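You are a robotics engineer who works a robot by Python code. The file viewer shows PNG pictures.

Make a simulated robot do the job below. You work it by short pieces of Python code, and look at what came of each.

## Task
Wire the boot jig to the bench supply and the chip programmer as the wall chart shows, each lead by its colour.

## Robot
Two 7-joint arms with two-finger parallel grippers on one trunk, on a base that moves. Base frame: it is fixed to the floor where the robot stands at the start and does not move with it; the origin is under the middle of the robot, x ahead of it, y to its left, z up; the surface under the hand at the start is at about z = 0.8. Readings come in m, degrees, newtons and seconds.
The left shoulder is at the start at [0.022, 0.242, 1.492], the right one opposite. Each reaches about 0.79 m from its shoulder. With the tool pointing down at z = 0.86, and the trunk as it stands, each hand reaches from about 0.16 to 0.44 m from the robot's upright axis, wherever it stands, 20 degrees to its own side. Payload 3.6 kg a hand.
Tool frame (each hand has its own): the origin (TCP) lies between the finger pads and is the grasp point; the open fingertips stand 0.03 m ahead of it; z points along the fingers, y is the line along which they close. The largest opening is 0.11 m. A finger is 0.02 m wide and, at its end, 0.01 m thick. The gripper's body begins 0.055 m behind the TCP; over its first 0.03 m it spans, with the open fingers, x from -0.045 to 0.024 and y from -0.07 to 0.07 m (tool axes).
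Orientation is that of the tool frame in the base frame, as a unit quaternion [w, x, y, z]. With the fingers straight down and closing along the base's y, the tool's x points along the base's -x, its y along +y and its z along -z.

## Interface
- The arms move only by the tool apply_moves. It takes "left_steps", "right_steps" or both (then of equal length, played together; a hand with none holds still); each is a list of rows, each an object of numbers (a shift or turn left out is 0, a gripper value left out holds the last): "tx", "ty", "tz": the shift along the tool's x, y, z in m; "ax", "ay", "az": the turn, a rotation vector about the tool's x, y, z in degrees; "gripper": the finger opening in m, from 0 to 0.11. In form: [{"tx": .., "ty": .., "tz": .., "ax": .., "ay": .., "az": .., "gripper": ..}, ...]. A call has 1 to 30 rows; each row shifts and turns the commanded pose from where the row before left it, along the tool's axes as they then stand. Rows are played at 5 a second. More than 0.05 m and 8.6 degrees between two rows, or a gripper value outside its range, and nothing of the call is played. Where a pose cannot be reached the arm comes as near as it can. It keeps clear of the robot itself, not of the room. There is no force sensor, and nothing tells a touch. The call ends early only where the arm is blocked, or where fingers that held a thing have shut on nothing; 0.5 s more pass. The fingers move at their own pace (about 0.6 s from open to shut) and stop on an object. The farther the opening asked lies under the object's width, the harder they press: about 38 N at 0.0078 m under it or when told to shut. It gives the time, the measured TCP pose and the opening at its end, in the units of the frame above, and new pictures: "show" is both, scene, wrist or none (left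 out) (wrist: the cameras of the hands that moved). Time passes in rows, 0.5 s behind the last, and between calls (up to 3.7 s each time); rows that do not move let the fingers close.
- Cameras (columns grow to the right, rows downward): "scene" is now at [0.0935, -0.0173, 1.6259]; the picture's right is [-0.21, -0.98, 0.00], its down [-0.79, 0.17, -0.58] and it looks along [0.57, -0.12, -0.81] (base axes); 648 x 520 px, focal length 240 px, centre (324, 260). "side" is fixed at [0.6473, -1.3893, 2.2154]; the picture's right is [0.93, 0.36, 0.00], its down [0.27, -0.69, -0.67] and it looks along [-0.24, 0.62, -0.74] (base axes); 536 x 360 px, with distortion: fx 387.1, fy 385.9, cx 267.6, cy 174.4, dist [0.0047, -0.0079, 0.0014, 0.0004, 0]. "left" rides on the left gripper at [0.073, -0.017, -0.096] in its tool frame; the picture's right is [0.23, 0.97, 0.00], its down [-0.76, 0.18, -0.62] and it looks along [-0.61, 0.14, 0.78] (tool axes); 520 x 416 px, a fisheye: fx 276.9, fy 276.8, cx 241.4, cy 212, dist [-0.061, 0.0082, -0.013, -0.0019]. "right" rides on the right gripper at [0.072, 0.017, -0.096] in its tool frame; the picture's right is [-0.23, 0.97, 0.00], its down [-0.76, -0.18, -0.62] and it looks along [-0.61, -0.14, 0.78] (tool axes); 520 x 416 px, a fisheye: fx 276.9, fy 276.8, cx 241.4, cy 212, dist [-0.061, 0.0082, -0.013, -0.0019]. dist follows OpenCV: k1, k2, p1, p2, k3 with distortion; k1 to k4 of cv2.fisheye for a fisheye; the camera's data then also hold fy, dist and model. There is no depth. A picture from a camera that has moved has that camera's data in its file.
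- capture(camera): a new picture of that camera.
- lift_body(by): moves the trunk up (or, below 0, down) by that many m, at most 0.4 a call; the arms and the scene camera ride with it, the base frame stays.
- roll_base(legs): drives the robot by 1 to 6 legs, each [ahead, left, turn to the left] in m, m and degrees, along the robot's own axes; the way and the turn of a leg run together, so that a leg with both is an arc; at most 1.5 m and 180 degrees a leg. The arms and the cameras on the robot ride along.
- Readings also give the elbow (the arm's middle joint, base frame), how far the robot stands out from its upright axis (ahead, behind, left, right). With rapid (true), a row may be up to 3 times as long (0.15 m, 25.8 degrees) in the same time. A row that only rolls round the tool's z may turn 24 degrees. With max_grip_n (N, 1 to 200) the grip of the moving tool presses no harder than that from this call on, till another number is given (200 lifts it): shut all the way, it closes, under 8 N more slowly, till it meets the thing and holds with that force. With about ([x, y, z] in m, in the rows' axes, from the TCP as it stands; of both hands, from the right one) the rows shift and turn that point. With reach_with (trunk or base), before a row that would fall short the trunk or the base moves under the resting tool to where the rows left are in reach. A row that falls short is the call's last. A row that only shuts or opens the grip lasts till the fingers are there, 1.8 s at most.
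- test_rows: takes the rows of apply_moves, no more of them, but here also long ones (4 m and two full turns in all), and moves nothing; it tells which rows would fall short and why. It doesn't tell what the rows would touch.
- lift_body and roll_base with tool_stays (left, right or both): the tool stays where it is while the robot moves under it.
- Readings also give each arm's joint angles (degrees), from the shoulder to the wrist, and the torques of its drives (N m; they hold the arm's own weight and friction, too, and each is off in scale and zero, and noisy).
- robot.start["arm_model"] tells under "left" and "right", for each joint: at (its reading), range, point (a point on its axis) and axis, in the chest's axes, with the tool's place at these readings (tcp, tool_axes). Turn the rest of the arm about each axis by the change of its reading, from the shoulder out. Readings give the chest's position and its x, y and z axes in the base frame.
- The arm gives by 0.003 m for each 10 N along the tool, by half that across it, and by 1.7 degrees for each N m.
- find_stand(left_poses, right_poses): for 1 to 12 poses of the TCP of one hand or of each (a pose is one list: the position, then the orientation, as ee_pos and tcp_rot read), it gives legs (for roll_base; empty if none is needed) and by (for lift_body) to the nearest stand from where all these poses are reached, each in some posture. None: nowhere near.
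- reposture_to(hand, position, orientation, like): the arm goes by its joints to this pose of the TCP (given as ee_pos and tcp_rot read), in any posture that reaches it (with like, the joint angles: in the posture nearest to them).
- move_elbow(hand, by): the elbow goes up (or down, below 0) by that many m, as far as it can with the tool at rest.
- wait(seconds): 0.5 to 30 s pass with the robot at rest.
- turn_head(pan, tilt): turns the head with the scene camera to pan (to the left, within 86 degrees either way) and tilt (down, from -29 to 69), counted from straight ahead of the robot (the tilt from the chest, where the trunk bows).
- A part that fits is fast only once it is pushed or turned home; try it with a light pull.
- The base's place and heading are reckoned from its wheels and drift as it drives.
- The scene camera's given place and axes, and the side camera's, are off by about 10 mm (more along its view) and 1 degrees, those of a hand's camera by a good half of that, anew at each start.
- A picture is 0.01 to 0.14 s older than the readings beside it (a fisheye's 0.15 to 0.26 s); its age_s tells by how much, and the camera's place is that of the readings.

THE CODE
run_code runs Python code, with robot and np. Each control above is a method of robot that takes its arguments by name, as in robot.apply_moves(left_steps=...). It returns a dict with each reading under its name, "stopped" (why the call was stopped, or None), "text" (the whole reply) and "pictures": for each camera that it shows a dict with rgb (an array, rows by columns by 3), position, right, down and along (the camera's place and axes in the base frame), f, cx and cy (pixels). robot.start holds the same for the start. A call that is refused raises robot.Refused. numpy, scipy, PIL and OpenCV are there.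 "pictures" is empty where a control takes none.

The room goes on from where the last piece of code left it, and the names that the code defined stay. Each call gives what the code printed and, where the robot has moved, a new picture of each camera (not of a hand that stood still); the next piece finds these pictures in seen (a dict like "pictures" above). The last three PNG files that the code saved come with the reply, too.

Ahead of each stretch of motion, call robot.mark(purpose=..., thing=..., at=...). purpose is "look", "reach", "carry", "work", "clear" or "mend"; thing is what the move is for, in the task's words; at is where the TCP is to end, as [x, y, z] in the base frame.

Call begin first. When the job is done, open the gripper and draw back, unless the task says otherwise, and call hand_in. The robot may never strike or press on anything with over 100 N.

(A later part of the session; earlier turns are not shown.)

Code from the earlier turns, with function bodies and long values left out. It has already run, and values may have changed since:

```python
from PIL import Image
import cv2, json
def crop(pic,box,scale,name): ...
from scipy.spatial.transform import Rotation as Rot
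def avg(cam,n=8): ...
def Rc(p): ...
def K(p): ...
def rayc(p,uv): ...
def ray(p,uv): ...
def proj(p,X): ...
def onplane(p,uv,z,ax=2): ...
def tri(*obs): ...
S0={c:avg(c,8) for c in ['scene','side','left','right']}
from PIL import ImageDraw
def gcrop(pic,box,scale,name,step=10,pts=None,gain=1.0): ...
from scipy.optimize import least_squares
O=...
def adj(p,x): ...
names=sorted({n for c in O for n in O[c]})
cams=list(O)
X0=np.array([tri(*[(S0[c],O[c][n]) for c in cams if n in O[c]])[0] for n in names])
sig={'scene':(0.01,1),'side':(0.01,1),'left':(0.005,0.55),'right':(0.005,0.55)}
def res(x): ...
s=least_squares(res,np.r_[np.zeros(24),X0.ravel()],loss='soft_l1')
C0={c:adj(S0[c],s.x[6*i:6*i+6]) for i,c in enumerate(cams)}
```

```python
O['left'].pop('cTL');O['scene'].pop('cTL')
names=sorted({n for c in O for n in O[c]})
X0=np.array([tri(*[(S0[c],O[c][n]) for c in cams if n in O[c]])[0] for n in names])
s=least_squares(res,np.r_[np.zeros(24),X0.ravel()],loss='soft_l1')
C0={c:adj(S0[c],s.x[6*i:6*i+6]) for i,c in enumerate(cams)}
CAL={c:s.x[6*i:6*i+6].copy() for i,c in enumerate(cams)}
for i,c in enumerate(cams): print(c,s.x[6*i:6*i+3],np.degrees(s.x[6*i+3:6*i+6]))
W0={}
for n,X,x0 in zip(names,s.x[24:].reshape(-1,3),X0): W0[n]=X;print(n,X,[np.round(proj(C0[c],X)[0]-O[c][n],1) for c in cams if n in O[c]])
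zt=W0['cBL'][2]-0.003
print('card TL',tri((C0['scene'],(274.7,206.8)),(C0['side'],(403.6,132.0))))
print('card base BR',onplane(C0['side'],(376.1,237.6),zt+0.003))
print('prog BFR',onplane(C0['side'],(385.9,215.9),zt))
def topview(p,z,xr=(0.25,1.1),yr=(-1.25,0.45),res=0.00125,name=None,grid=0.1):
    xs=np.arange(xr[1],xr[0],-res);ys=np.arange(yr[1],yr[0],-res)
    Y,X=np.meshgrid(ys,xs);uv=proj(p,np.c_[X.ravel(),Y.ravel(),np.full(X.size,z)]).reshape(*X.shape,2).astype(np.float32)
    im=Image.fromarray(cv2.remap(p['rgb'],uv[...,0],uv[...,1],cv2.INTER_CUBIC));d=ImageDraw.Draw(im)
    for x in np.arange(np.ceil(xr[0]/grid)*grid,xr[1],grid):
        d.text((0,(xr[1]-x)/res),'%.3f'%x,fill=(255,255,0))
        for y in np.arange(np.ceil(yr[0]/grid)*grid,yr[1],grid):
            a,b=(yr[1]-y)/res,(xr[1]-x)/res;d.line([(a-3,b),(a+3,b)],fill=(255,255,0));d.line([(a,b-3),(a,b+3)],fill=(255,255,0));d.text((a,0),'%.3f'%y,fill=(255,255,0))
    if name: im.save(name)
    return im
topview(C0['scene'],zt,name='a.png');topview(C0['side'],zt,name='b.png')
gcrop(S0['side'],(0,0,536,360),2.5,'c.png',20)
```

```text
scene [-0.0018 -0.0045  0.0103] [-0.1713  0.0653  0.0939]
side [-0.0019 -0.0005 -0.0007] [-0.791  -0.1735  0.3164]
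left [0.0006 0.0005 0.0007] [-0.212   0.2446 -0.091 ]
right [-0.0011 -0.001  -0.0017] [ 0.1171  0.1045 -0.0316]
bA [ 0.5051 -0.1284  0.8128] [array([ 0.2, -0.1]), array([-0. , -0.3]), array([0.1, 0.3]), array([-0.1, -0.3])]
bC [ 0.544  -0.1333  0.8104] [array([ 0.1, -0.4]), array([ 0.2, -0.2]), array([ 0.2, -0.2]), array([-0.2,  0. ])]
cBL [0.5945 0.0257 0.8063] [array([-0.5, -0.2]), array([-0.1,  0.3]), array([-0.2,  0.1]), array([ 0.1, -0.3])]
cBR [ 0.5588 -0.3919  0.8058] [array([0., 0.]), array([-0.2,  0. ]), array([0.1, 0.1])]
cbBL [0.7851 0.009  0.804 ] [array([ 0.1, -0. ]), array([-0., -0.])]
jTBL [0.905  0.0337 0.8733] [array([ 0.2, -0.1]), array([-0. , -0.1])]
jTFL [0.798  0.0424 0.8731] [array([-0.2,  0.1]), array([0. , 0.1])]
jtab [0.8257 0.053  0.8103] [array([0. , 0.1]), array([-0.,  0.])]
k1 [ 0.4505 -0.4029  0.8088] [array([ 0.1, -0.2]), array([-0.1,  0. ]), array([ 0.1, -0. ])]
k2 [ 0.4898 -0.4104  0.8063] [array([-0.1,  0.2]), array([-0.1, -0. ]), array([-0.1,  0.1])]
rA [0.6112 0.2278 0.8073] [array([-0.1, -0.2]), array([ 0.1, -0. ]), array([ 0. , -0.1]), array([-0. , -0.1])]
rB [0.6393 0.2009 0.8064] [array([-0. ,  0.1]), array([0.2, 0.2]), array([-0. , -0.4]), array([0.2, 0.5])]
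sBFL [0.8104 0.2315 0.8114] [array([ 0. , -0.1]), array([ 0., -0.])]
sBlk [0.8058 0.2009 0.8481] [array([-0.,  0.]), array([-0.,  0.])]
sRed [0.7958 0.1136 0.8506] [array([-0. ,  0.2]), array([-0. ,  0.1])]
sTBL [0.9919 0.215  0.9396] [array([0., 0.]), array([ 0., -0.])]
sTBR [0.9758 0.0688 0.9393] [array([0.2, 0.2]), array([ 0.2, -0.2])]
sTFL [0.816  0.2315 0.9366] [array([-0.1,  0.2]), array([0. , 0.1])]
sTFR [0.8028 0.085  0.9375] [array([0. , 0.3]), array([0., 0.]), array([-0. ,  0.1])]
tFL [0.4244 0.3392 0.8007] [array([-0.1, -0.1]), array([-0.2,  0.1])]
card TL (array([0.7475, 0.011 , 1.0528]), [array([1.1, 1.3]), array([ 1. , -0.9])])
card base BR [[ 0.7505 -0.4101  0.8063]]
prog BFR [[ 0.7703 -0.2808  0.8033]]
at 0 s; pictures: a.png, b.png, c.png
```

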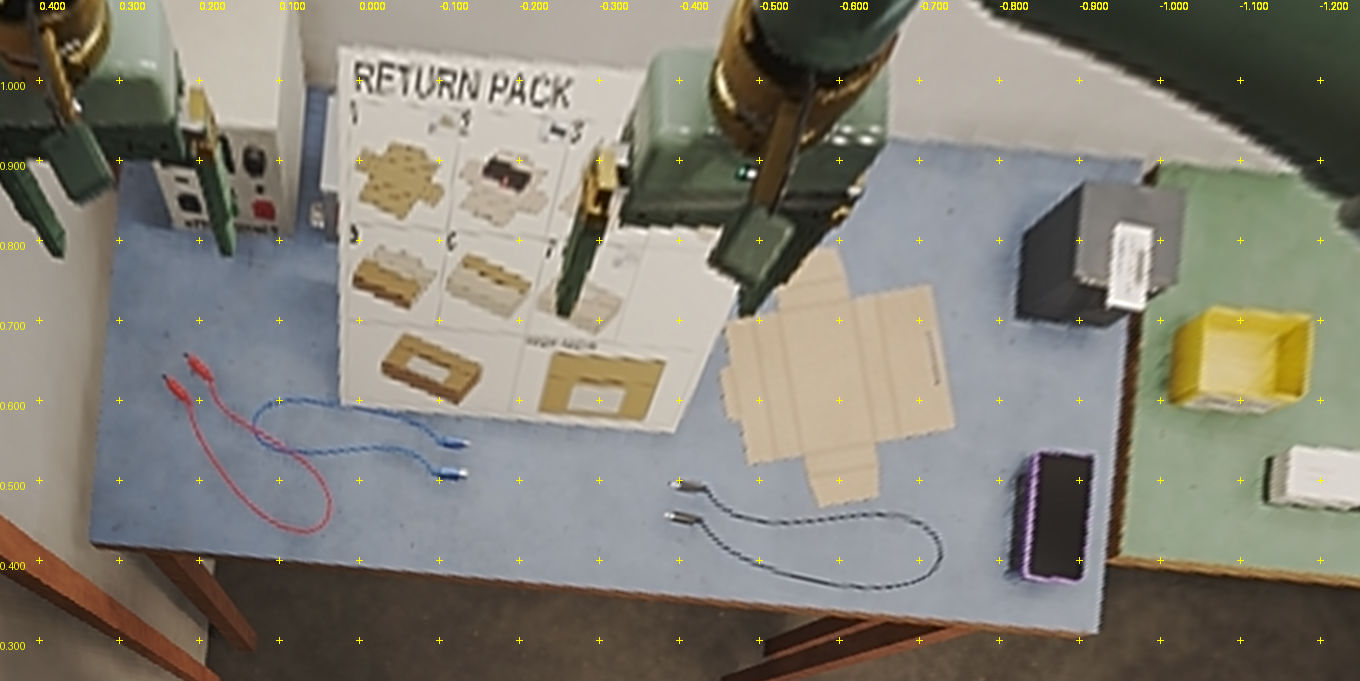

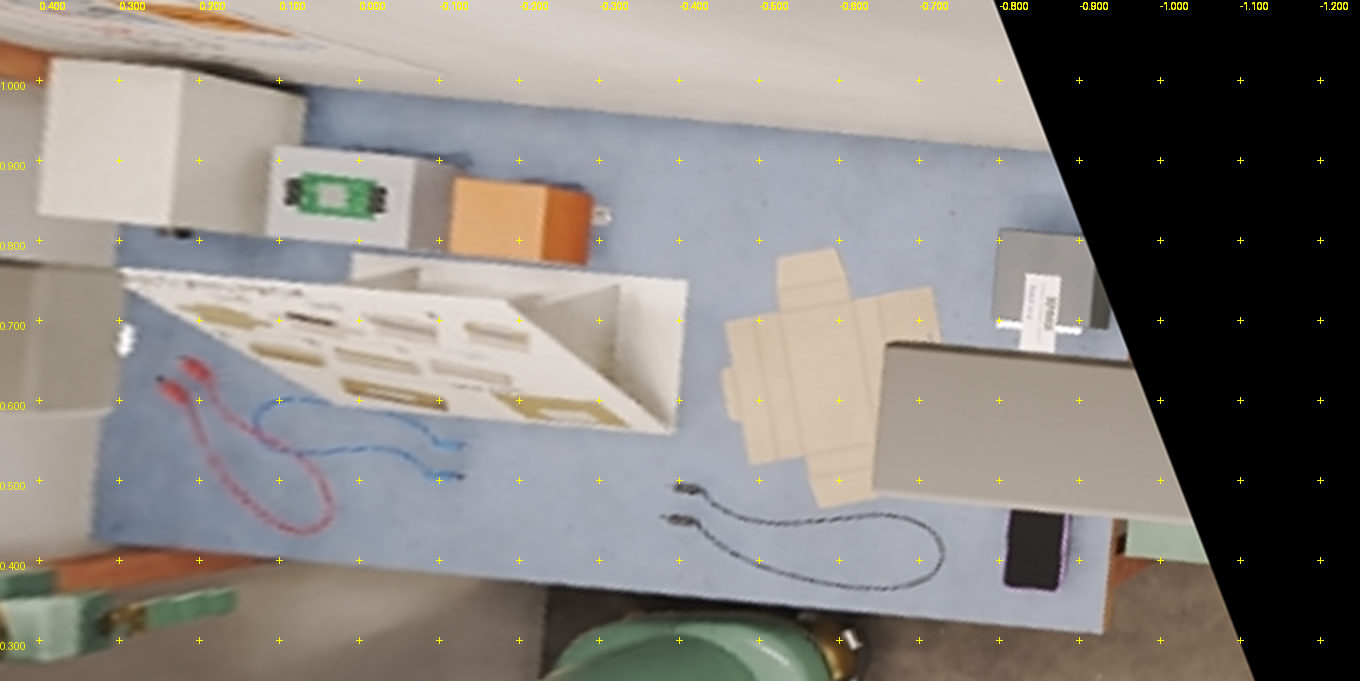

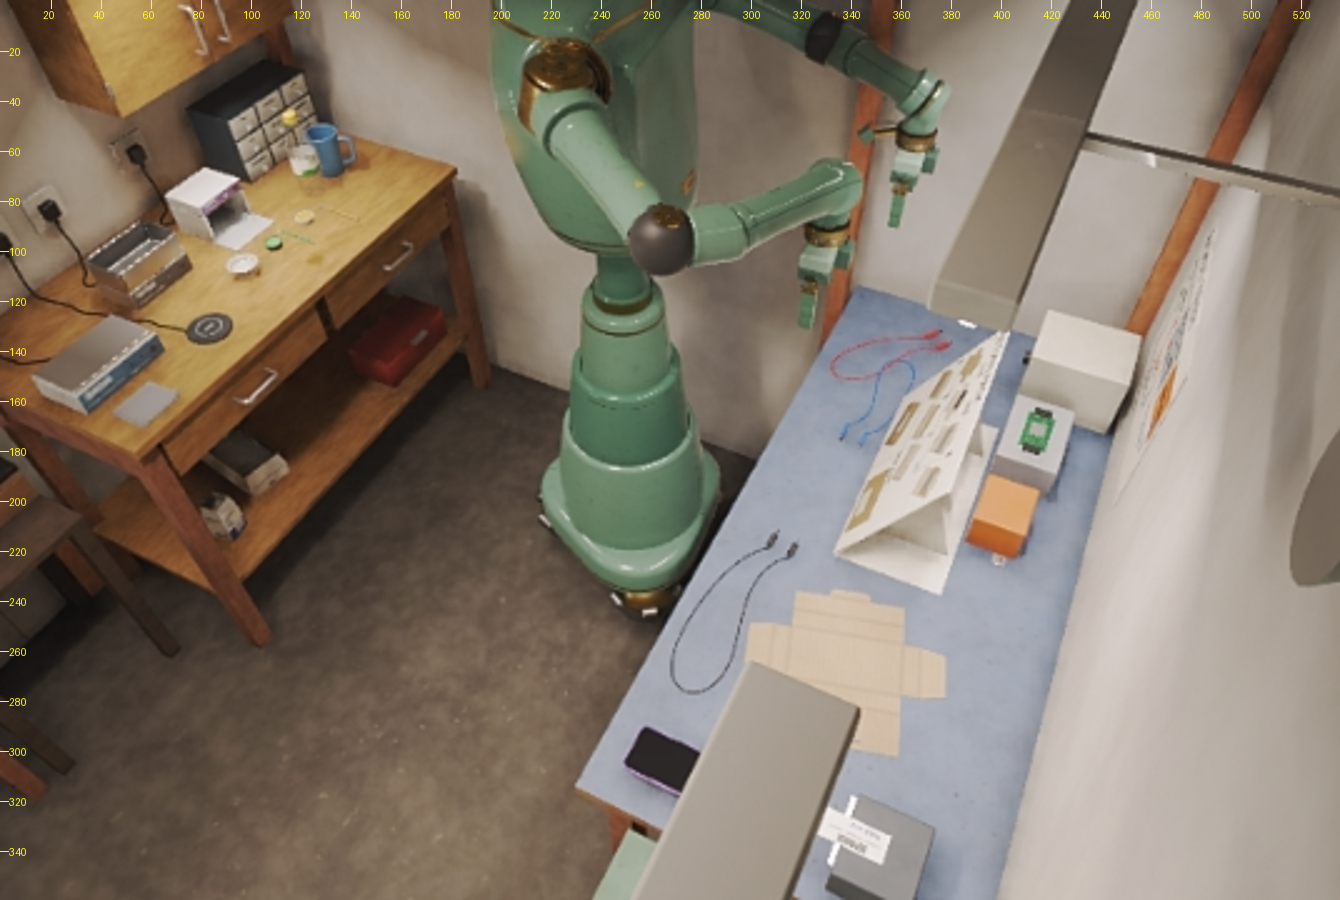

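```python
AM=robot.start['arm_model']
def fk(hand,q,full=False):
    m=AM[hand];R=np.eye(3);t=np.zeros(3);pts=[];axs=[]
    for i in range(7):
        a=np.array(m['axis'][i]);a/=np.linalg.norm(a);p=np.array(m['point'][i])
        pts.append(R@p+t);axs.append(R@a)
        Ri=Rot.from_rotvec(a*np.radians(q[i]-m['at'][i])).as_matrix()
        t=t+R@(p-Ri@p);R=R@Ri
    Rt=np.array(m['tool_axes']).T
    P_=R@np.array(m['tcp'])+t
    return (P_,R@Rt,np.array(pts),np.array(axs)) if full else (P_,R@Rt)
def ik(hand,P_,R_,q0,it=150):
    q=np.array(q0,float);rg=np.array(AM[hand]['range'])
    for k in range(it):
        p,R,pts,axs=fk(hand,q,True)
        e=np.r_[P_-p,0.3*Rot.from_matrix(R_@R.T).as_rotvec()]
        if np.linalg.norm(e)<2e-4 and k>3:break
        J=np.r_[np.cross(axs,p-pts).T,0.3*axs.T]
        Ji=J.T@np.linalg.inv(J@J.T+1e-4*np.eye(6))
        z=(q-rg.mean(1))/(np.ptp(rg,axis=1)/2)
        dq=Ji@e-(np.eye(7)-Ji@J)@(0.02*z**5)
        dq*=min(1,0.2/np.abs(dq).max());q=np.clip(q+np.degrees(dq),rg[:,0]+2,rg[:,1]-2)
    return q,np.linalg.norm(e),pts
print('left wall floor line',onplane(C0['scene'],[(245,400),(243.5,430)],0))
print('left wall floor line side',onplane(C0['side'],[(197,146),(300,183)],0))
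print('post foot',onplane(C0['scene'],[(252,388),(252,396),(246,397)],0))
print('table legs',onplane(C0['scene'],[(264,373),(445,350),(452,333)],0))
TH=np.radians(-4.9);U=np.array([np.cos(TH),np.sin(TH),0]);V=np.array([-np.sin(TH),np.cos(TH),0]);Z=np.array([0,0,1.])
def uvz(X): X=np.array(X);return np.stack([X@U,X@V,X@Z],-1)
def xyz(u,v,z): return u*U+v*V+z*Z
for n in W0: print(n,uvz(W0[n]))
def on_n(p,uv,n,c):
    d=ray(p,uv);t=(c-p['position']@n)/(d@n);return p['position']+d*t[:,None]
vL,vR=W0['cBL']@V,W0['cBR']@V
print('TL scene',uvz(on_n(C0['scene'],(274.7,206.8),V,vL)),'TR side',uvz(on_n(C0['side'],(379.6,196.4),V,vR)),'TL side',uvz(on_n(C0['side'],(403.6,132),V,vL)))
print('left edge',uvz(on_n(C0['left'],[(161.9,106.7),(150,125),(141,143),(128,188),(96.2,251.2)],V,vL)))
print('gussets',uvz(onplane(C0['side'],[(378.5,221.5),(392.6,182)],0.806)))
print('wall',uvz(onplane(C0['side'],[(445,175),(424,258)],0.802)))
print('printer',uvz(onplane(C0['scene'],[(466,229),(456.5,213)],0.802)),uvz(onplane(C0['side'],[(341,318),(373,331)],0.802)))
gcrop(S0['side'],(325,120,415,245),10,'a.png')
gcrop(S0['left'],(90,90,180,260),7,'b.png')
gcrop(S0['scene'],(215,110,345,190),10,'c.png')
```

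```text
left wall floor line [[0.3464 0.4029 0.    ]
 [0.2023 0.4148 0.    ]]
left wall floor line side [[-0.7125  0.5016  0.    ]
 [ 0.1932  0.4228  0.    ]]
post foot [[0.4011 0.3601 0.    ]
 [0.3585 0.362  0.    ]
 [0.3608 0.3967 0.    ]]
table legs [[ 0.4692  0.2838  0.    ]
 [ 0.3558 -0.8833  0.    ]
 [ 0.4483 -0.9859  0.    ]]
bA [ 0.5142 -0.0848  0.8128]
bC [ 0.5534 -0.0863  0.8104]
cBL [0.5902 0.0763 0.8063]
cBR [ 0.5902 -0.3428  0.8058]
cbBL [0.7815 0.076  0.804 ]
jTBL [0.8988 0.1109 0.8733]
jTFL [0.7915 0.1104 0.8731]
jtab [0.8181 0.1233 0.8103]
k1 [ 0.4833 -0.363   0.8088]
k2 [ 0.5231 -0.3671  0.8063]
rA [0.5895 0.2792 0.8073]
rB [0.6198 0.2548 0.8064]
sBFL [0.7877 0.2999 0.8114]
sBlk [0.7857 0.269  0.8481]
sRed [0.7832 0.1811 0.8506]
sTBL [0.97   0.299  0.9396]
sTBR [0.9664 0.1519 0.9393]
sTFL [0.7932 0.3004 0.9366]
sTFR [0.7926 0.1532 0.9375]
tFL [0.3938 0.3742 0.8007]
TL scene [[0.7346 0.0763 1.067 ]] TR side [[ 0.742  -0.3428  1.0648]] TL side [[0.7409 0.0763 1.0452]]
left edge [[0.5905 0.0763 0.8047]
 [0.6014 0.0763 0.8731]
 [0.616  0.0763 0.9135]
 [0.671  0.0763 0.9583]
 [0.6722 0.0763 1.0878]]
gussets [[ 0.7701 -0.2595  0.806 ]
 [ 0.7699 -0.0089  0.806 ]]
wall [[ 0.9862  0.1482  0.802 ]
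 [ 0.984  -0.3515  0.802 ]]
printer [[ 0.7721 -0.7563  0.802 ]
 [ 0.8779 -0.7599  0.802 ]] [[ 0.7602 -0.7324  0.802 ]
 [ 0.8781 -0.7271  0.802 ]]
at 0 s; pictures: a.png, b.png, c.png
```

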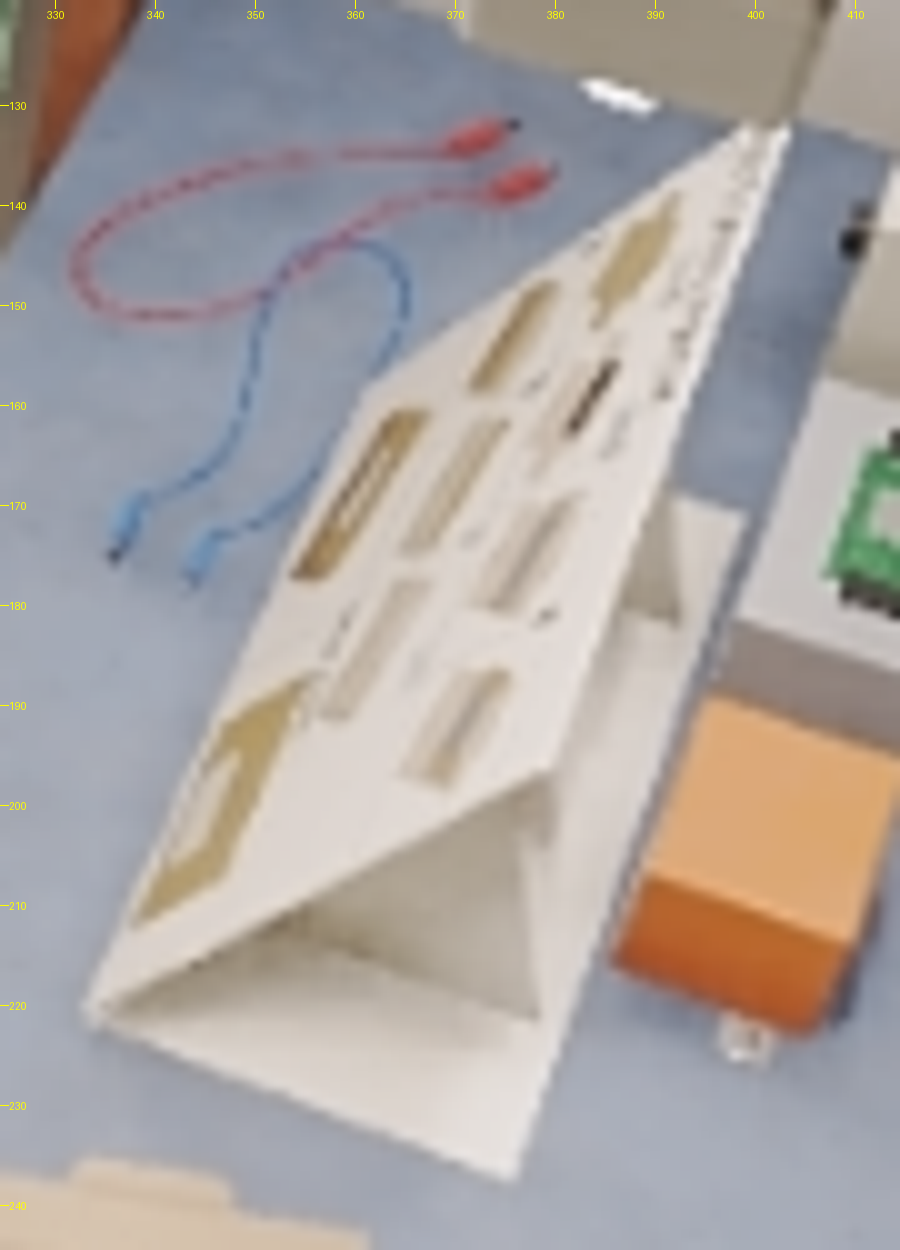

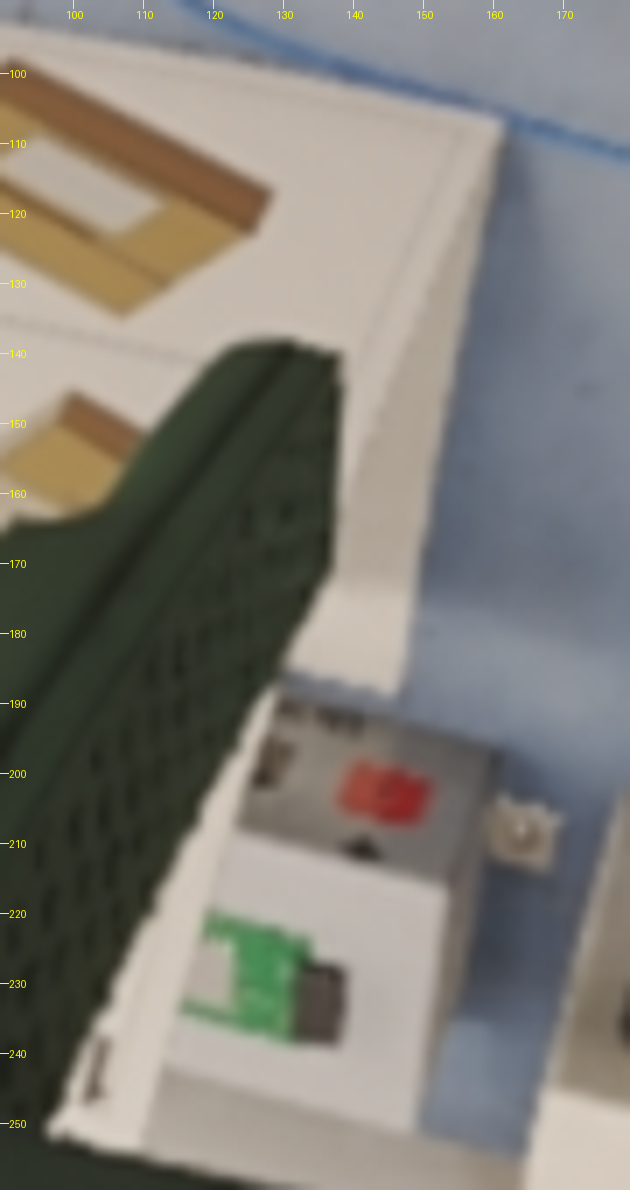

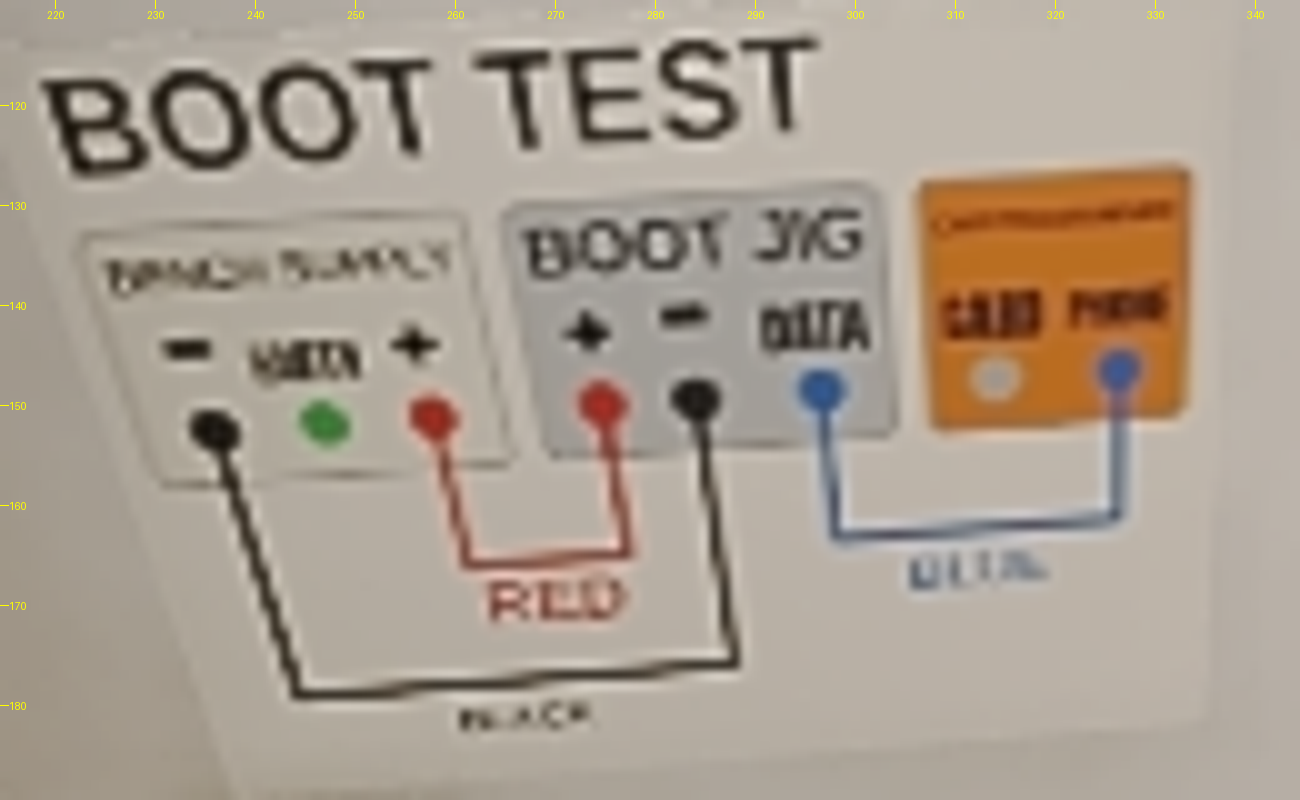

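```python
def q2R(q): return Rot.from_quat([q[1],q[2],q[3],q[0]]).as_matrix()
def R2q(R): q=Rot.from_matrix(R).as_quat();return [q[3],q[0],q[1],q[2]]
def Rz(d): return Rot.from_euler('z',d,degrees=True).as_matrix()
def Rax(a,d): return Rot.from_rotvec(np.array(a)*np.radians(d)).as_matrix()
def toolR(yaw,tilt):
    f=np.cos(np.radians(yaw))*U+np.sin(np.radians(yaw))*V;a=np.radians(tilt)
    z=f*np.sin(a)-Z*np.cos(a);y=np.cross(Z,f);return np.c_[np.cross(y,z),y,z]
def cardR(phi): return Rax(V,30)@toolR(-90,phi)
def rowof(p0,R0,p1,R1,g=None):
    t=R0.T@(p1-p0);a=np.degrees(Rot.from_matrix(R0.T@R1).as_rotvec())
    r=dict(tx=t[0],ty=t[1],tz=t[2],ax=a[0],ay=a[1],az=a[2])
    if g is not None:r['gripper']=g
    return {k:float(v) for k,v in r.items()}
def tip(u,v,z,yaw,tilt): R=toolR(yaw,tilt);return xyz(u,v,z)-0.026*R[:,2],R
T_=30
seq=[('card',(xyz(.737,-.133,1.06),cardR(20))),('park',(xyz(.737,-.5,1.06),cardR(20))),('up',(xyz(.76,-.47,1.11),cardR(20))),
('mid',tip(.62,-.1,.95,0,T_)),('rB',tip(.62,.255,.806,45,T_)),('sRed',tip(.765,.18,.843,0,T_)),('rA',tip(.59,.28,.806,45,T_)),('jRed',tip(.765,.08,.84,0,T_)),
('k2',tip(.523,-.37,.806,90,T_)),('sBlk',tip(.765,.269,.843,0,T_)),('k1',tip(.483,-.365,.806,90,T_)),('jBlk',tip(.765,.035,.84,0,T_)),
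('bC',tip(.553,-.065,.806,-90,T_)),('data',tip(.765,-.02,.84,0,T_)),('bA',tip(.514,-.06,.806,-90,T_)),('phone',tip(.765,-.185,.835,0,T_)),('up',(xyz(.76,-.47,1.11),cardR(20)))]
def simulate(bu,bv,hd,dz,verbose=True):
    Rb=Rz(hd-4.9);pc=xyz(bu,bv,1.4914+dz)
    q=np.array(AM['left']['at']);p,R=fk('left',q)
    for n,(P1,R1) in seq:
        P1c=Rb.T@(P1-pc);R1c=Rb.T@R1;rv=Rot.from_matrix(R.T@R1c).as_rotvec();em=0
        for s_ in np.linspace(0,1,9)[1:]:
            q,e,pts=ik('left',p+(P1c-p)*s_,R@Rot.from_rotvec(rv*s_).as_matrix(),q,40);em=max(em,e)
        p,R=P1c,R1c
        print(n,np.round(q),'err %.3f %.3f'%(e,em),'reach %.3f'%np.linalg.norm(pts[5]-pts[1]),'elbow',np.round(uvz(pc+Rb@pts[3]),2))
simulate(.23,-.32,-25,-.2)
def test_virtual(bu,bv,hd,dz,sq):
    Rb=Rz(hd-4.9);pb=xyz(bu,bv,dz)
    p=np.array(robot.start['left_ee_pos']);R=q2R(robot.start['left_tcp_rot']);rows=[]
    for n,(P1,R1) in sq:
        P1c=Rb.T@(P1-pb);R1c=Rb.T@R1;rows.append(rowof(p,R,P1c,R1c));p,R=P1c,R1c
    return robot.test_rows(left_steps=rows)
for sq in (seq[:9],seq[3:4]+seq[8:12],seq[3:4]+seq[11:]):
    try: print(test_virtual(.23,-.32,-25,-.2,sq))
    except Exception as e: print(e)
pts=proj(C0['side'],[[0,0,z] for z in np.arange(0.2,1.5,0.1)]+[[0.1,0,z] for z in np.arange(0.2,1.5,0.1)]+[[0.15,0,z] for z in np.arange(0.2,1.5,0.1)]+[[0.359,0.362,z] for z in np.arange(0.8,1.5,0.1)])
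gcrop(S0['side'],(180,0,400,260),4,'a.png',20,pts)
gcrop(S0['scene'],(0,100,330,450),3,'b.png',20,proj(C0['scene'],[[0.359,0.362,z] for z in np.arange(0,1.5,0.1)]+[[0.401,0.36,z] for z in np.arange(0,1.5,0.1)]))
```

```text
card [  46.   63.  -41.   84.  154. -131.    6.] err 0.000 0.000 reach 0.484 elbow [0.58 0.08 1.2 ]
park [  70.    6.  -52.   41.  126. -120.   11.] err 0.000 0.000 reach 0.582 elbow [ 0.63 -0.23  1.2 ]
up [  75.   10.  -51.   42.  135. -128.   17.] err 0.000 0.000 reach 0.581 elbow [ 0.64 -0.21  1.23]
mid [  8.  88. -55. 142.  41. -87. 128.] err 0.052 0.052 reach 0.252 elbow [0.5  0.16 1.26]
rB [ -1.  93. -80.  92.   6. -32. 168.] err 0.000 0.020 reach 0.458 elbow [0.49 0.17 1.28]
sRed [-13.  91. -47.  80.  52.  -4.  62.] err 0.000 0.000 reach 0.496 elbow [0.5  0.17 1.27]
rA [  51.   94. -134.   91.   -4.  -30.  170.] err 0.026 0.026 reach 0.462 elbow [0.47 0.18 1.28]
jRed [  53.   88. -107.   95.   30.  -25.   95.] err 0.000 0.000 reach 0.447 elbow [0.51 0.16 1.26]
k2 [   2.  -21.   -9.   80.   -6. -137.  170.] err 0.131 0.131 reach 0.498 elbow [ 0.34 -0.23  1.  ]
sBlk [-39.  70.   8.  58. 119. -31. -22.] err 0.000 0.000 reach 0.553 elbow [0.44 0.18 1.19]
k1 [ 32.   4. -76.  83. 143. 162. -65.] err 0.000 0.459 reach 0.489 elbow [ 0.5  -0.19  1.03]
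jBlk [  19.   85.  -68.  104.  162.   39. -102.] err 0.172 0.172 reach 0.417 elbow [0.51 0.16 1.24]
bC [  37.   87. -106.  110.  125.   -9.  -88.] err 0.000 0.136 reach 0.392 elbow [0.5  0.16 1.25]
data [  93.   74. -145.  107.  162.   44.  -79.] err 0.147 0.147 reach 0.404 elbow [0.57 0.12 1.27]
bA [ 24.  88. -98. 114. 129.  -2. -99.] err 0.000 0.103 reach 0.375 elbow [0.49 0.17 1.26]
phone [  90.   44. -145.  108.  162.   60.  -65.] err 0.169 0.169 reach 0.400 elbow [ 0.65 -0.02  1.27]
up [  89.   14.  -94.   42.  162. -106.   -0.] err 0.000 0.378 reach 0.581 elbow [ 0.65 -0.19  1.28]
{'stopped': None, 'text': 'left hand would fall short: row 4, 5, 9 (row 4: joint 4 at its end (1 is at the shoulder); short by 0.077 m and 17.0 degrees; another posture of the arm reaches the last pose; with reach_with the robot looks for a place from which the rows are in reach)', 'left hand would fall short': 'row 4, 5, 9 (row 4: joint 4 at its end (1 is at the shoulder); short by 0.077 m and 17.0 degrees; another posture of the arm reaches the last pose; with reach_with the robot looks for a place from which the rows are in reach)', 'pictures': {}}
{'stopped': None, 'text': 'left hand would fall short: row 1, 2, 3, 4, 5 (row 1: joint 4 at its end (1 is at the shoulder); short by 0.046 m and 5.0 degrees; another posture of the arm reaches the last pose; with reach_with the robot looks for a place from which the rows are in reach)', 'left hand would fall short': 'row 1, 2, 3, 4, 5 (row 1: joint 4 at its end (1 is at the shoulder); short by 0.046 m and 5.0 degrees; another posture of the arm reaches the last pose; with reach_with the robot looks for a place from which the rows are in reach)', 'pictures': {}}
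{'stopped': None, 'text': 'left hand would fall short: row 1 (row 1: joint 4 at its end (1 is at the shoulder); short by 0.046 m and 5.0 degrees; another posture of the arm reaches the last pose; with reach_with the robot looks for a place from which the rows are in reach)', 'left hand would fall short': 'row 1 (row 1: joint 4 at its end (1 is at the shoulder); short by 0.046 m and 5.0 degrees; another posture of the arm reaches the last pose; with reach_with the robot looks for a place from which the rows are in reach)', 'pictures': {}}
at 0 s; pictures: scene, side, a.png, b.png
```

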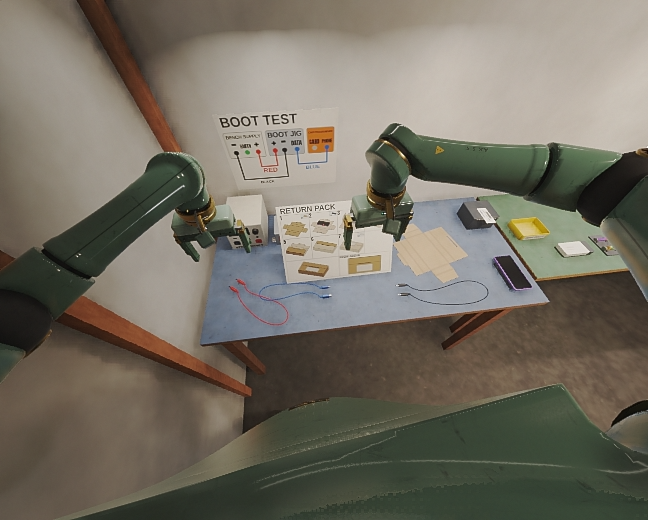

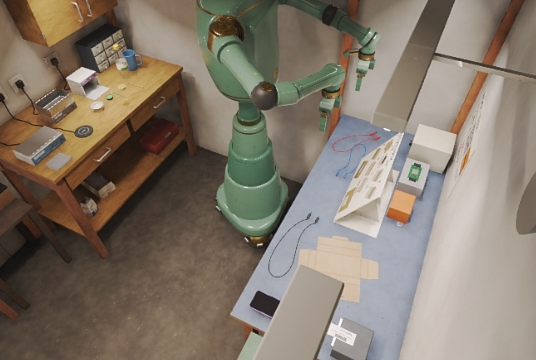

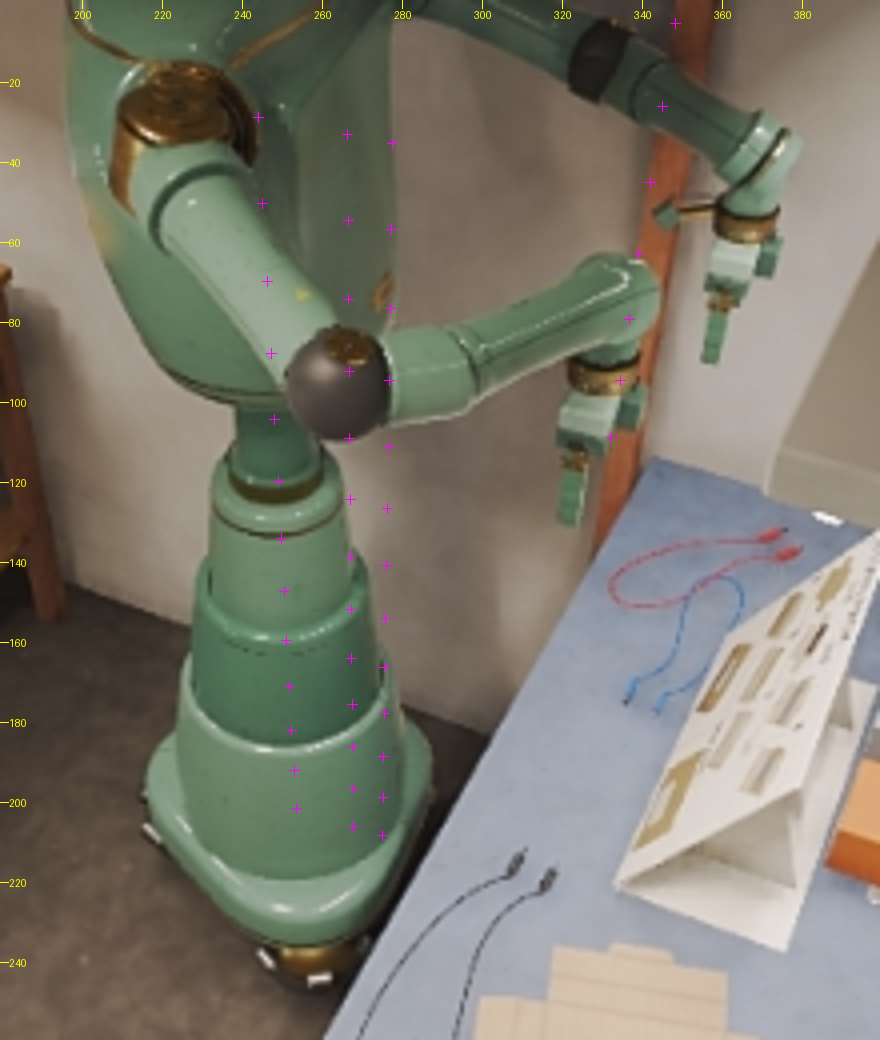

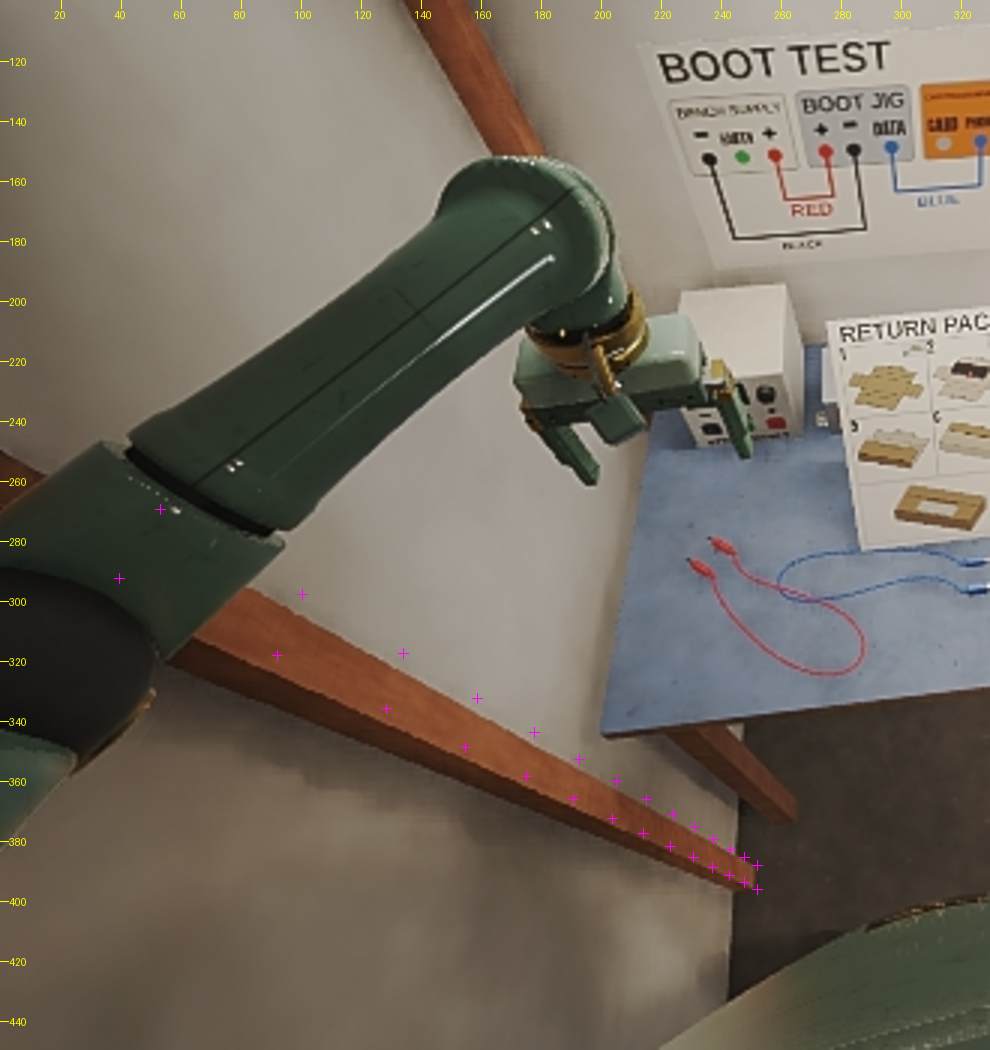

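```python
for hand in ('left','right'):
  for q6 in (-160,-120,-80,-40,-10,10,40,80,120,160):
    q=np.array([0,0,0,90,0,q6,0.]);p,R,pts,axs=fk(hand,q,True)
    fa=pts[5]-pts[4];fa/=np.linalg.norm(fa);ft=R.T@fa
    print(hand,q6,'fa',np.round(fa,2),'bend %.0f'%np.degrees(np.arccos(ft[2])),'relyaw at q7=0: %.0f'%(-np.degrees(np.arctan2(ft[1],-ft[0]))),'bend dir (0=down,+=left) %.0f'%np.degrees(np.arctan2(R[1,2],-R[2,2])),'ax5',np.round(axs[4],1),'ax7.z',np.round(axs[6]@R[:,2]))
import time
t=time.time();print(test_virtual(.2,-.3,-15,-.28,seq[:3])['text']);print(time.time()-t)
```

```text
left -160 fa [1. 0. 0.] bend 117 relyaw at q7=0: -71 bend dir (0=down,+=left) 71 ax5 [-1. -0. -0.] ax7.z -1.0
left -120 fa [1. 0. 0.] bend 97 relyaw at q7=0: -41 bend dir (0=down,+=left) 41 ax5 [-1. -0. -0.] ax7.z -1.0
left -80 fa [1. 0. 0.] bend 68 relyaw at q7=0: -23 bend dir (0=down,+=left) 23 ax5 [-1. -0. -0.] ax7.z -1.0
left -40 fa [1. 0. 0.] bend 34 relyaw at q7=0: -10 bend dir (0=down,+=left) 10 ax5 [-1. -0. -0.] ax7.z -1.0
left -10 fa [1. 0. 0.] bend 9 relyaw at q7=0: -2 bend dir (0=down,+=left) 3 ax5 [-1. -0. -0.] ax7.z -1.0
left 10 fa [1. 0. 0.] bend 9 relyaw at q7=0: -178 bend dir (0=down,+=left) 177 ax5 [-1. -0. -0.] ax7.z -1.0
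left 40 fa [1. 0. 0.] bend 34 relyaw at q7=0: -170 bend dir (0=down,+=left) 170 ax5 [-1. -0. -0.] ax7.z -1.0
left 80 fa [1. 0. 0.] bend 68 relyaw at q7=0: -157 bend dir (0=down,+=left) 157 ax5 [-1. -0. -0.] ax7.z -1.0
left 120 fa [1. 0. 0.] bend 97 relyaw at q7=0: -139 bend dir (0=down,+=left) 139 ax5 [-1. -0. -0.] ax7.z -1.0
left 160 fa [1. 0. 0.] bend 117 relyaw at q7=0: -109 bend dir (0=down,+=left) 109 ax5 [-1. -0. -0.] ax7.z -1.0
right -160 fa [1. 0. 0.] bend 117 relyaw at q7=0: 71 bend dir (0=down,+=left) -71 ax5 [1. 0. 0.] ax7.z 1.0
right -120 fa [1. 0. 0.] bend 97 relyaw at q7=0: 41 bend dir (0=down,+=left) -41 ax5 [1. 0. 0.] ax7.z 1.0
right -80 fa [1. 0. 0.] bend 68 relyaw at q7=0: 23 bend dir (0=down,+=left) -23 ax5 [1. 0. 0.] ax7.z 1.0
right -40 fa [1. 0. 0.] bend 34 relyaw at q7=0: 10 bend dir (0=down,+=left) -10 ax5 [1. 0. 0.] ax7.z 1.0
right -10 fa [1. 0. 0.] bend 9 relyaw at q7=0: 2 bend dir (0=down,+=left) -3 ax5 [1. 0. 0.] ax7.z 1.0
right 10 fa [1. 0. 0.] bend 9 relyaw at q7=0: 178 bend dir (0=down,+=left) -178 ax5 [1. 0. 0.] ax7.z 1.0
right 40 fa [1. 0. 0.] bend 34 relyaw at q7=0: 170 bend dir (0=down,+=left) -170 ax5 [1. 0. 0.] ax7.z 1.0
right 80 fa [1. 0. 0.] bend 68 relyaw at q7=0: 157 bend dir (0=down,+=left) -157 ax5 [1. 0. 0.] ax7.z 1.0
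right 120 fa [1. 0. 0.] bend 97 relyaw at q7=0: 139 bend dir (0=down,+=left) -139 ax5 [1. 0. 0.] ax7.z 1.0
right 160 fa [1. 0. 0.] bend 117 relyaw at q7=0: 109 bend dir (0=down,+=left) -109 ax5 [1. 0. 0.] ax7.z 1.0
left hand would fall short: row 1, 2, 3 (row 1: joint 5 at its end (1 is at the shoulder); short by 0.007 m and 3.0 degrees; no clear posture reaches the last pose from here; it does with the base 0.2 m ahead and 0.0 to the left; it does with the tool turned by [-9.0, -23.0, 17.0] degrees about the base axes; with reach_with the robot looks for a place from which the rows are in reach)
1.1695506572723389
at 0 s; pictures: scene, side
```

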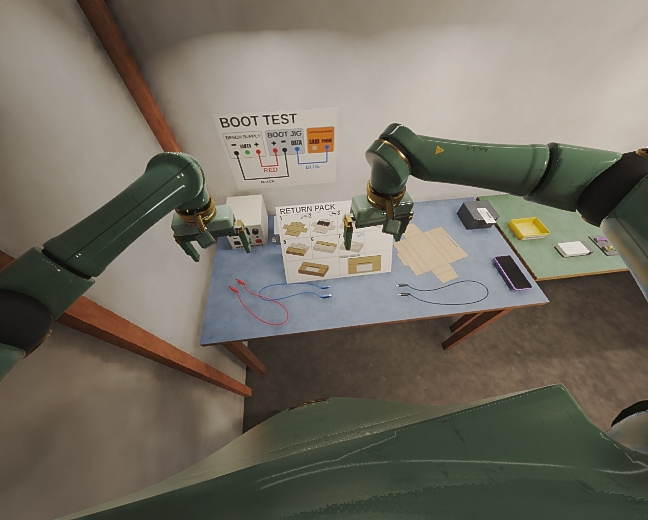

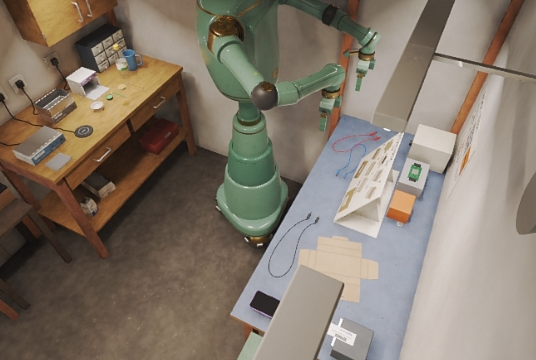

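```python
def up(pr,h=0.06): return pr[0]+h*Z,pr[1]
seqM=[('card',(xyz(.737,-.133,1.06),cardR(10))),('k2',tip(.523,0.0,.96,90,T_)),('sBlk',tip(.765,.269,.843,0,T_)),('k1',tip(.5,-.33,.806,-110,T_)),('jBlk',tip(.765,.035,.84,0,T_))]
seqM2=[('jBlk',tip(.765,.035,.84,0,T_)),('rB',tip(.62,.255,.806,45,T_)),('sRed',tip(.765,.18,.843,0,T_)),('rA',tip(.59,.28,.806,45,T_)),('jRed',tip(.765,.08,.84,0,T_)),
('bC',tip(.553,-.065,.806,-90,T_)),('data',tip(.765,-.02,.84,0,T_)),('bA',tip(.514,-.06,.806,-90,T_)),('phone',tip(.765,-.185,.835,0,T_))]
seqR=[('park',(xyz(.737,-.5,1.06),cardR(10))),('up',(xyz(.765,-.5,1.11),cardR(10))),('mid',tip(.6,-.42,1.08,0,10)),('k2u',tip(.523,-.39,.9,90,T_)),('k2',tip(.523,-.37,.806,90,T_)),('k2u',tip(.523,-.37,.96,90,T_))]
for bu,hd,dz in [(.19,-15,-.25),(.2,-18,-.2),(.22,-10,-.22),(.18,-25,-.22)]:
    print('==',bu,hd,dz)
    print(' card',test_virtual(bu,-.26,hd,dz,seqM[:1])['text'][:150])
    print(' M',test_virtual(bu,-.26,hd,dz,seqM[1:])['text'][:150])
    print(' M2',test_virtual(bu,-.26,hd,dz,seqM2)['text'][:150])
    print(' R',test_virtual(bu,-.627,hd,dz,seqR)['text'][:150])
```

```text
== 0.19 -15 -0.25
 card every row is in reach
 M left hand would fall short: row 1, 2 (row 1: joint 3, 7 at its end (1 is at the shoulder); short by 0.105 m and 37.0 degrees; another posture of the a
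 M2 every row is in reach
 R left hand would fall short: row 2, 3, 4, 5, 6 (row 2: joint 5 at its end (1 is at the shoulder); short by 0.052 m and 0.0 degrees; another posture of 
== 0.2 -18 -0.2
 card every row is in reach
 M left hand would fall short: row 1, 2 (row 1: joint 3, 7 at its end (1 is at the shoulder); short by 0.127 m and 43.0 degrees; another posture of the a
 M2 every row is in reach
 R left hand would fall short: row 4, 5, 6 (row 4: joint 4, 7 at its end (1 is at the shoulder); short by 0.107 m and 50.0 degrees; another posture of th
== 0.22 -10 -0.22
 card every row is in reach
 M left hand would fall short: row 1, 2 (row 1: joint 3, 7 at its end (1 is at the shoulder); short by 0.103 m and 36.0 degrees; another posture of the a
 M2 every row is in reach
 R left hand would fall short: row 2, 4, 5, 6 (row 2: joint 5 at its end (1 is at the shoulder); short by 0.016 m and 0.0 degrees; another posture of the
== 0.18 -25 -0.22
 card every row is in reach
 M left hand would fall short: row 1, 2 (row 1: joint 3, 7 at its end (1 is at the shoulder); short by 0.148 m and 47.0 degrees; another posture of the a
 M2 every row is in reach
 R left hand would fall short: row 2, 4, 5, 6 (row 2: joint 5 at its end (1 is at the shoulder); short by 0.019 m and 0.0 degrees; another posture of the
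at 0 s; pictures: scene, side
```

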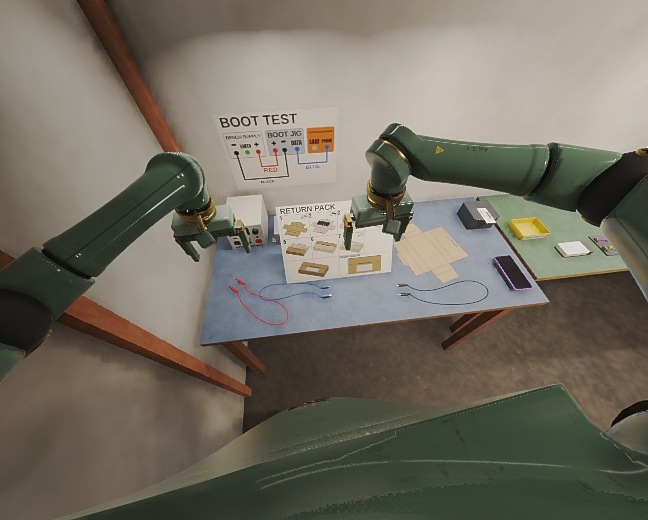

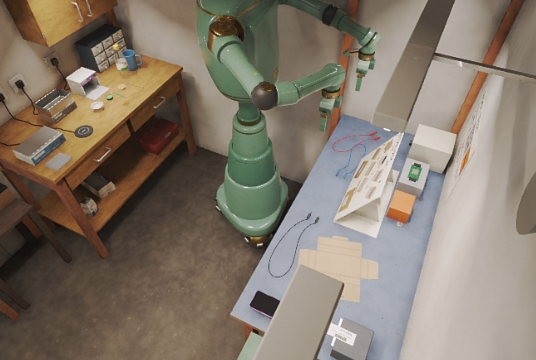

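```python
T_=25
def cardseq(phi):
    R=cardR(phi);a=xyz(.737,-.133,1.06);b=xyz(.737,-.495,1.06)
    return [('pre',(a-0.05*R[:,2],R)),('card',(a,R)),('l',(a+.03*Z,R)),('l',(b+.03*Z,R)),('park',(b,R)),('up',(b-0.045*R[:,2],R)),('left',(b-0.045*R[:,2]+0.25*V,R)),('mid',tip(.7,0.1,.95,0,T_)),('rBu',tip(.61,.245,.88,45,T_))]
sA=[('rB',tip(.62,.255,.806,45,T_)),('sRed0',tip(.72,.18,.86,0,T_)),('sRed',tip(.77,.18,.843,0,T_)),('rAu',tip(.59,.28,.88,45,T_)),('rA',tip(.59,.28,.806,45,T_)),('jRed0',tip(.72,.08,.86,0,T_)),('jRed',tip(.77,.08,.84,0,T_)),
('bCu',tip(.553,-.065,.88,-90,T_)),('bC',tip(.553,-.065,.806,-90,T_)),('data0',tip(.72,-.02,.86,0,T_)),('data',tip(.77,-.02,.84,0,T_)),('bAu',tip(.514,-.06,.88,-90,T_)),('bA',tip(.514,-.06,.806,-90,T_)),('phone0',tip(.72,-.185,.86,0,T_)),('phone',tip(.77,-.185,.835,0,T_))]
sB=[('phone0',tip(.72,-.185,.88,0,T_)),('m',tip(.54,-.22,.88,-70,-20)),('k2u',tip(.523,-.37,.87,-90,-40)),('k2',tip(.523,-.37,.806,-90,-40)),('m',tip(.54,-.2,.88,-100,-40)),('m',tip(.68,0.05,.88,-150,-40)),('sB0',tip(.72,.269,.85,-180,-40)),('sB',tip(.77,.269,.843,-180,-40)),('m',tip(.68,0.05,.88,-150,-10)),('k1u',tip(.5,-.33,.87,-110,T_)),('k1',tip(.5,-.33,.806,-110,T_)),('jBlk',tip(.765,.035,.84,0,T_))]
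def short(t): return t.replace('left hand would fall short: ','').replace(' (1 is at the shoulder)','')[:100]
for bu,bv,hd,dz in [(.23,-.32,-25,-.2),(.21,-.32,-30,-.22),(.21,-.30,-30,-.18),(.21,-.34,-25,-.24),(.2,-.28,-18,-.22),(.21,-.42,-22,-.2)]:
    print('==',bu,bv,hd,dz)
    print(' card',short(test_virtual(bu,bv,hd,dz,cardseq(22))['text']))
    print(' A',short(test_virtual(bu,bv,hd,dz,sA)['text']))
    print(' B',short(test_virtual(bu,bv,hd,dz,sB)['text']))
```

```text
== 0.23 -0.32 -25 -0.2
 card every row is in reach
 A every row is in reach
 B row 10, 11, 12 (row 10: joint 1 at its end; short by 0.189 m and 24.0 degrees; another posture of th
== 0.21 -0.32 -30 -0.22
 card row 1 (row 1: joint 5 at its end; short by 0.009 m and 2.0 degrees; another posture of the arm reach
 A every row is in reach
 B row 12 (row 12: joint 5, 7 at its end; short by 0.007 m and 2.0 degrees; another posture of the arm 
== 0.21 -0.3 -30 -0.18
 card every row is in reach
 A every row is in reach
 B every row is in reach
== 0.21 -0.34 -25 -0.24
 card row 1, 3 (row 1: joint 5 at its end; short by 0.024 m and 5.0 degrees; another posture of the arm re
 A every row is in reach
 B every row is in reach
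== 0.2 -0.28 -18 -0.22
 card row 4, 5, 6, 7 (row 4: the arm is stretched; short by 0.072 m and 0.0 degrees; another posture of th
 A every row is in reach
 B row 3, 4, 7, 12 (row 3: the arm would meet the other arm; short by 0.007 m and 1.0 degrees; another 
== 0.21 -0.42 -22 -0.2
 card row 1, 3 (row 1: joint 5 at its end; short by 0.021 m and 4.0 degrees; another posture of the arm re
 A every row is in reach
 B row 8, 9, 10, 11, 12 (row 8: the arm is stretched; short by 0.051 m and 0.0 degrees; another posture
at 0 s; pictures: scene, side
```

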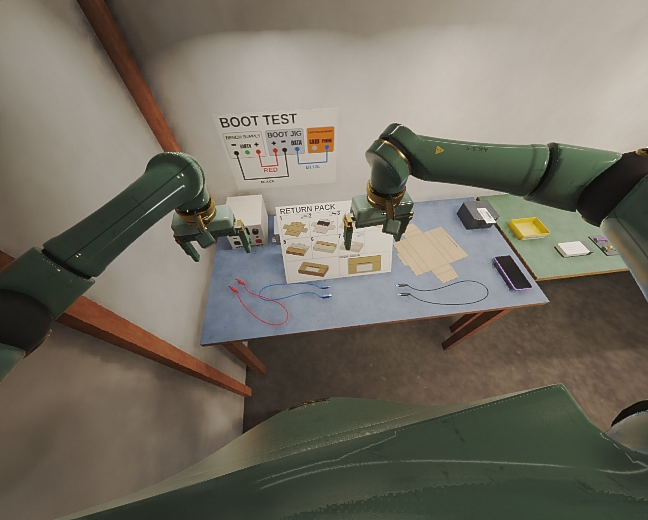

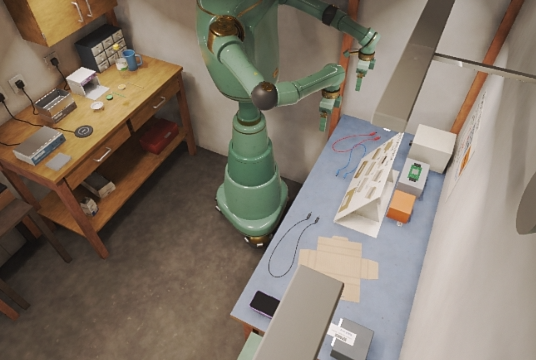

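```python
def brief(r):
    global LAST
    LAST=r
    print('stopped',r.get('stopped'),'t',r.get('time'))
    for k in ('left_ee_pos','left_tcp_rot','left_width','left_joint angles','left_joint torques','left_elbow','robot x, y, heading','chest position'):
        if k in r: print(' ',k,r[k])
def leg_to(cur,goal):
    d=Rz(-cur[2])@np.array([goal[0]-cur[0],goal[1]-cur[1],0]);th=goal[2]-cur[2]
    w=Rz(-th/2)@d/np.sinc(np.radians(th/2)/np.pi);return [float(w[0]),float(w[1]),float(th)]
G=[*xyz(.212,-.305,0)[:2],-34.9]
robot.mark(purpose='reach',thing='card that stands in front of the boot jig and chip programmer',at=xyz(.737,-.133,1.06).tolist())
r=robot.roll_base(legs=[[0.04,-0.14,-10]]);brief(r)
print('arc prediction',Rz(-5.1)@np.array([.04,-.14,0])+[0,-.0024,0])
cur=r['robot x, y, heading'];print(leg_to(cur,G))
```

```text
stopped None t 2.0
  left_ee_pos [0.5491, -0.0783, 1.187]
  left_tcp_rot [-0.001, 0.086, 0.996, -0.001]
  left_width 0.1098
  left_joint angles [60.6, 23.6, -63.0, 78.7, 101.4, -120.0, 87.7]
  left_joint torques [16.92, 0.05, 5.42, 1.61, 0.18, 0.01, 0.19]
  left_elbow [0.3667, 0.1479, 1.3564]
  robot x, y, heading [0.027, -0.1419, -10.2]
  chest position [0.0297, -0.1395, 1.4916]
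arc prediction [ 0.0274 -0.1454  0.    ]
[0.2168190482902984, -0.10648966497289018, -24.7]
at 2 s; pictures: scene, right, left, side
```

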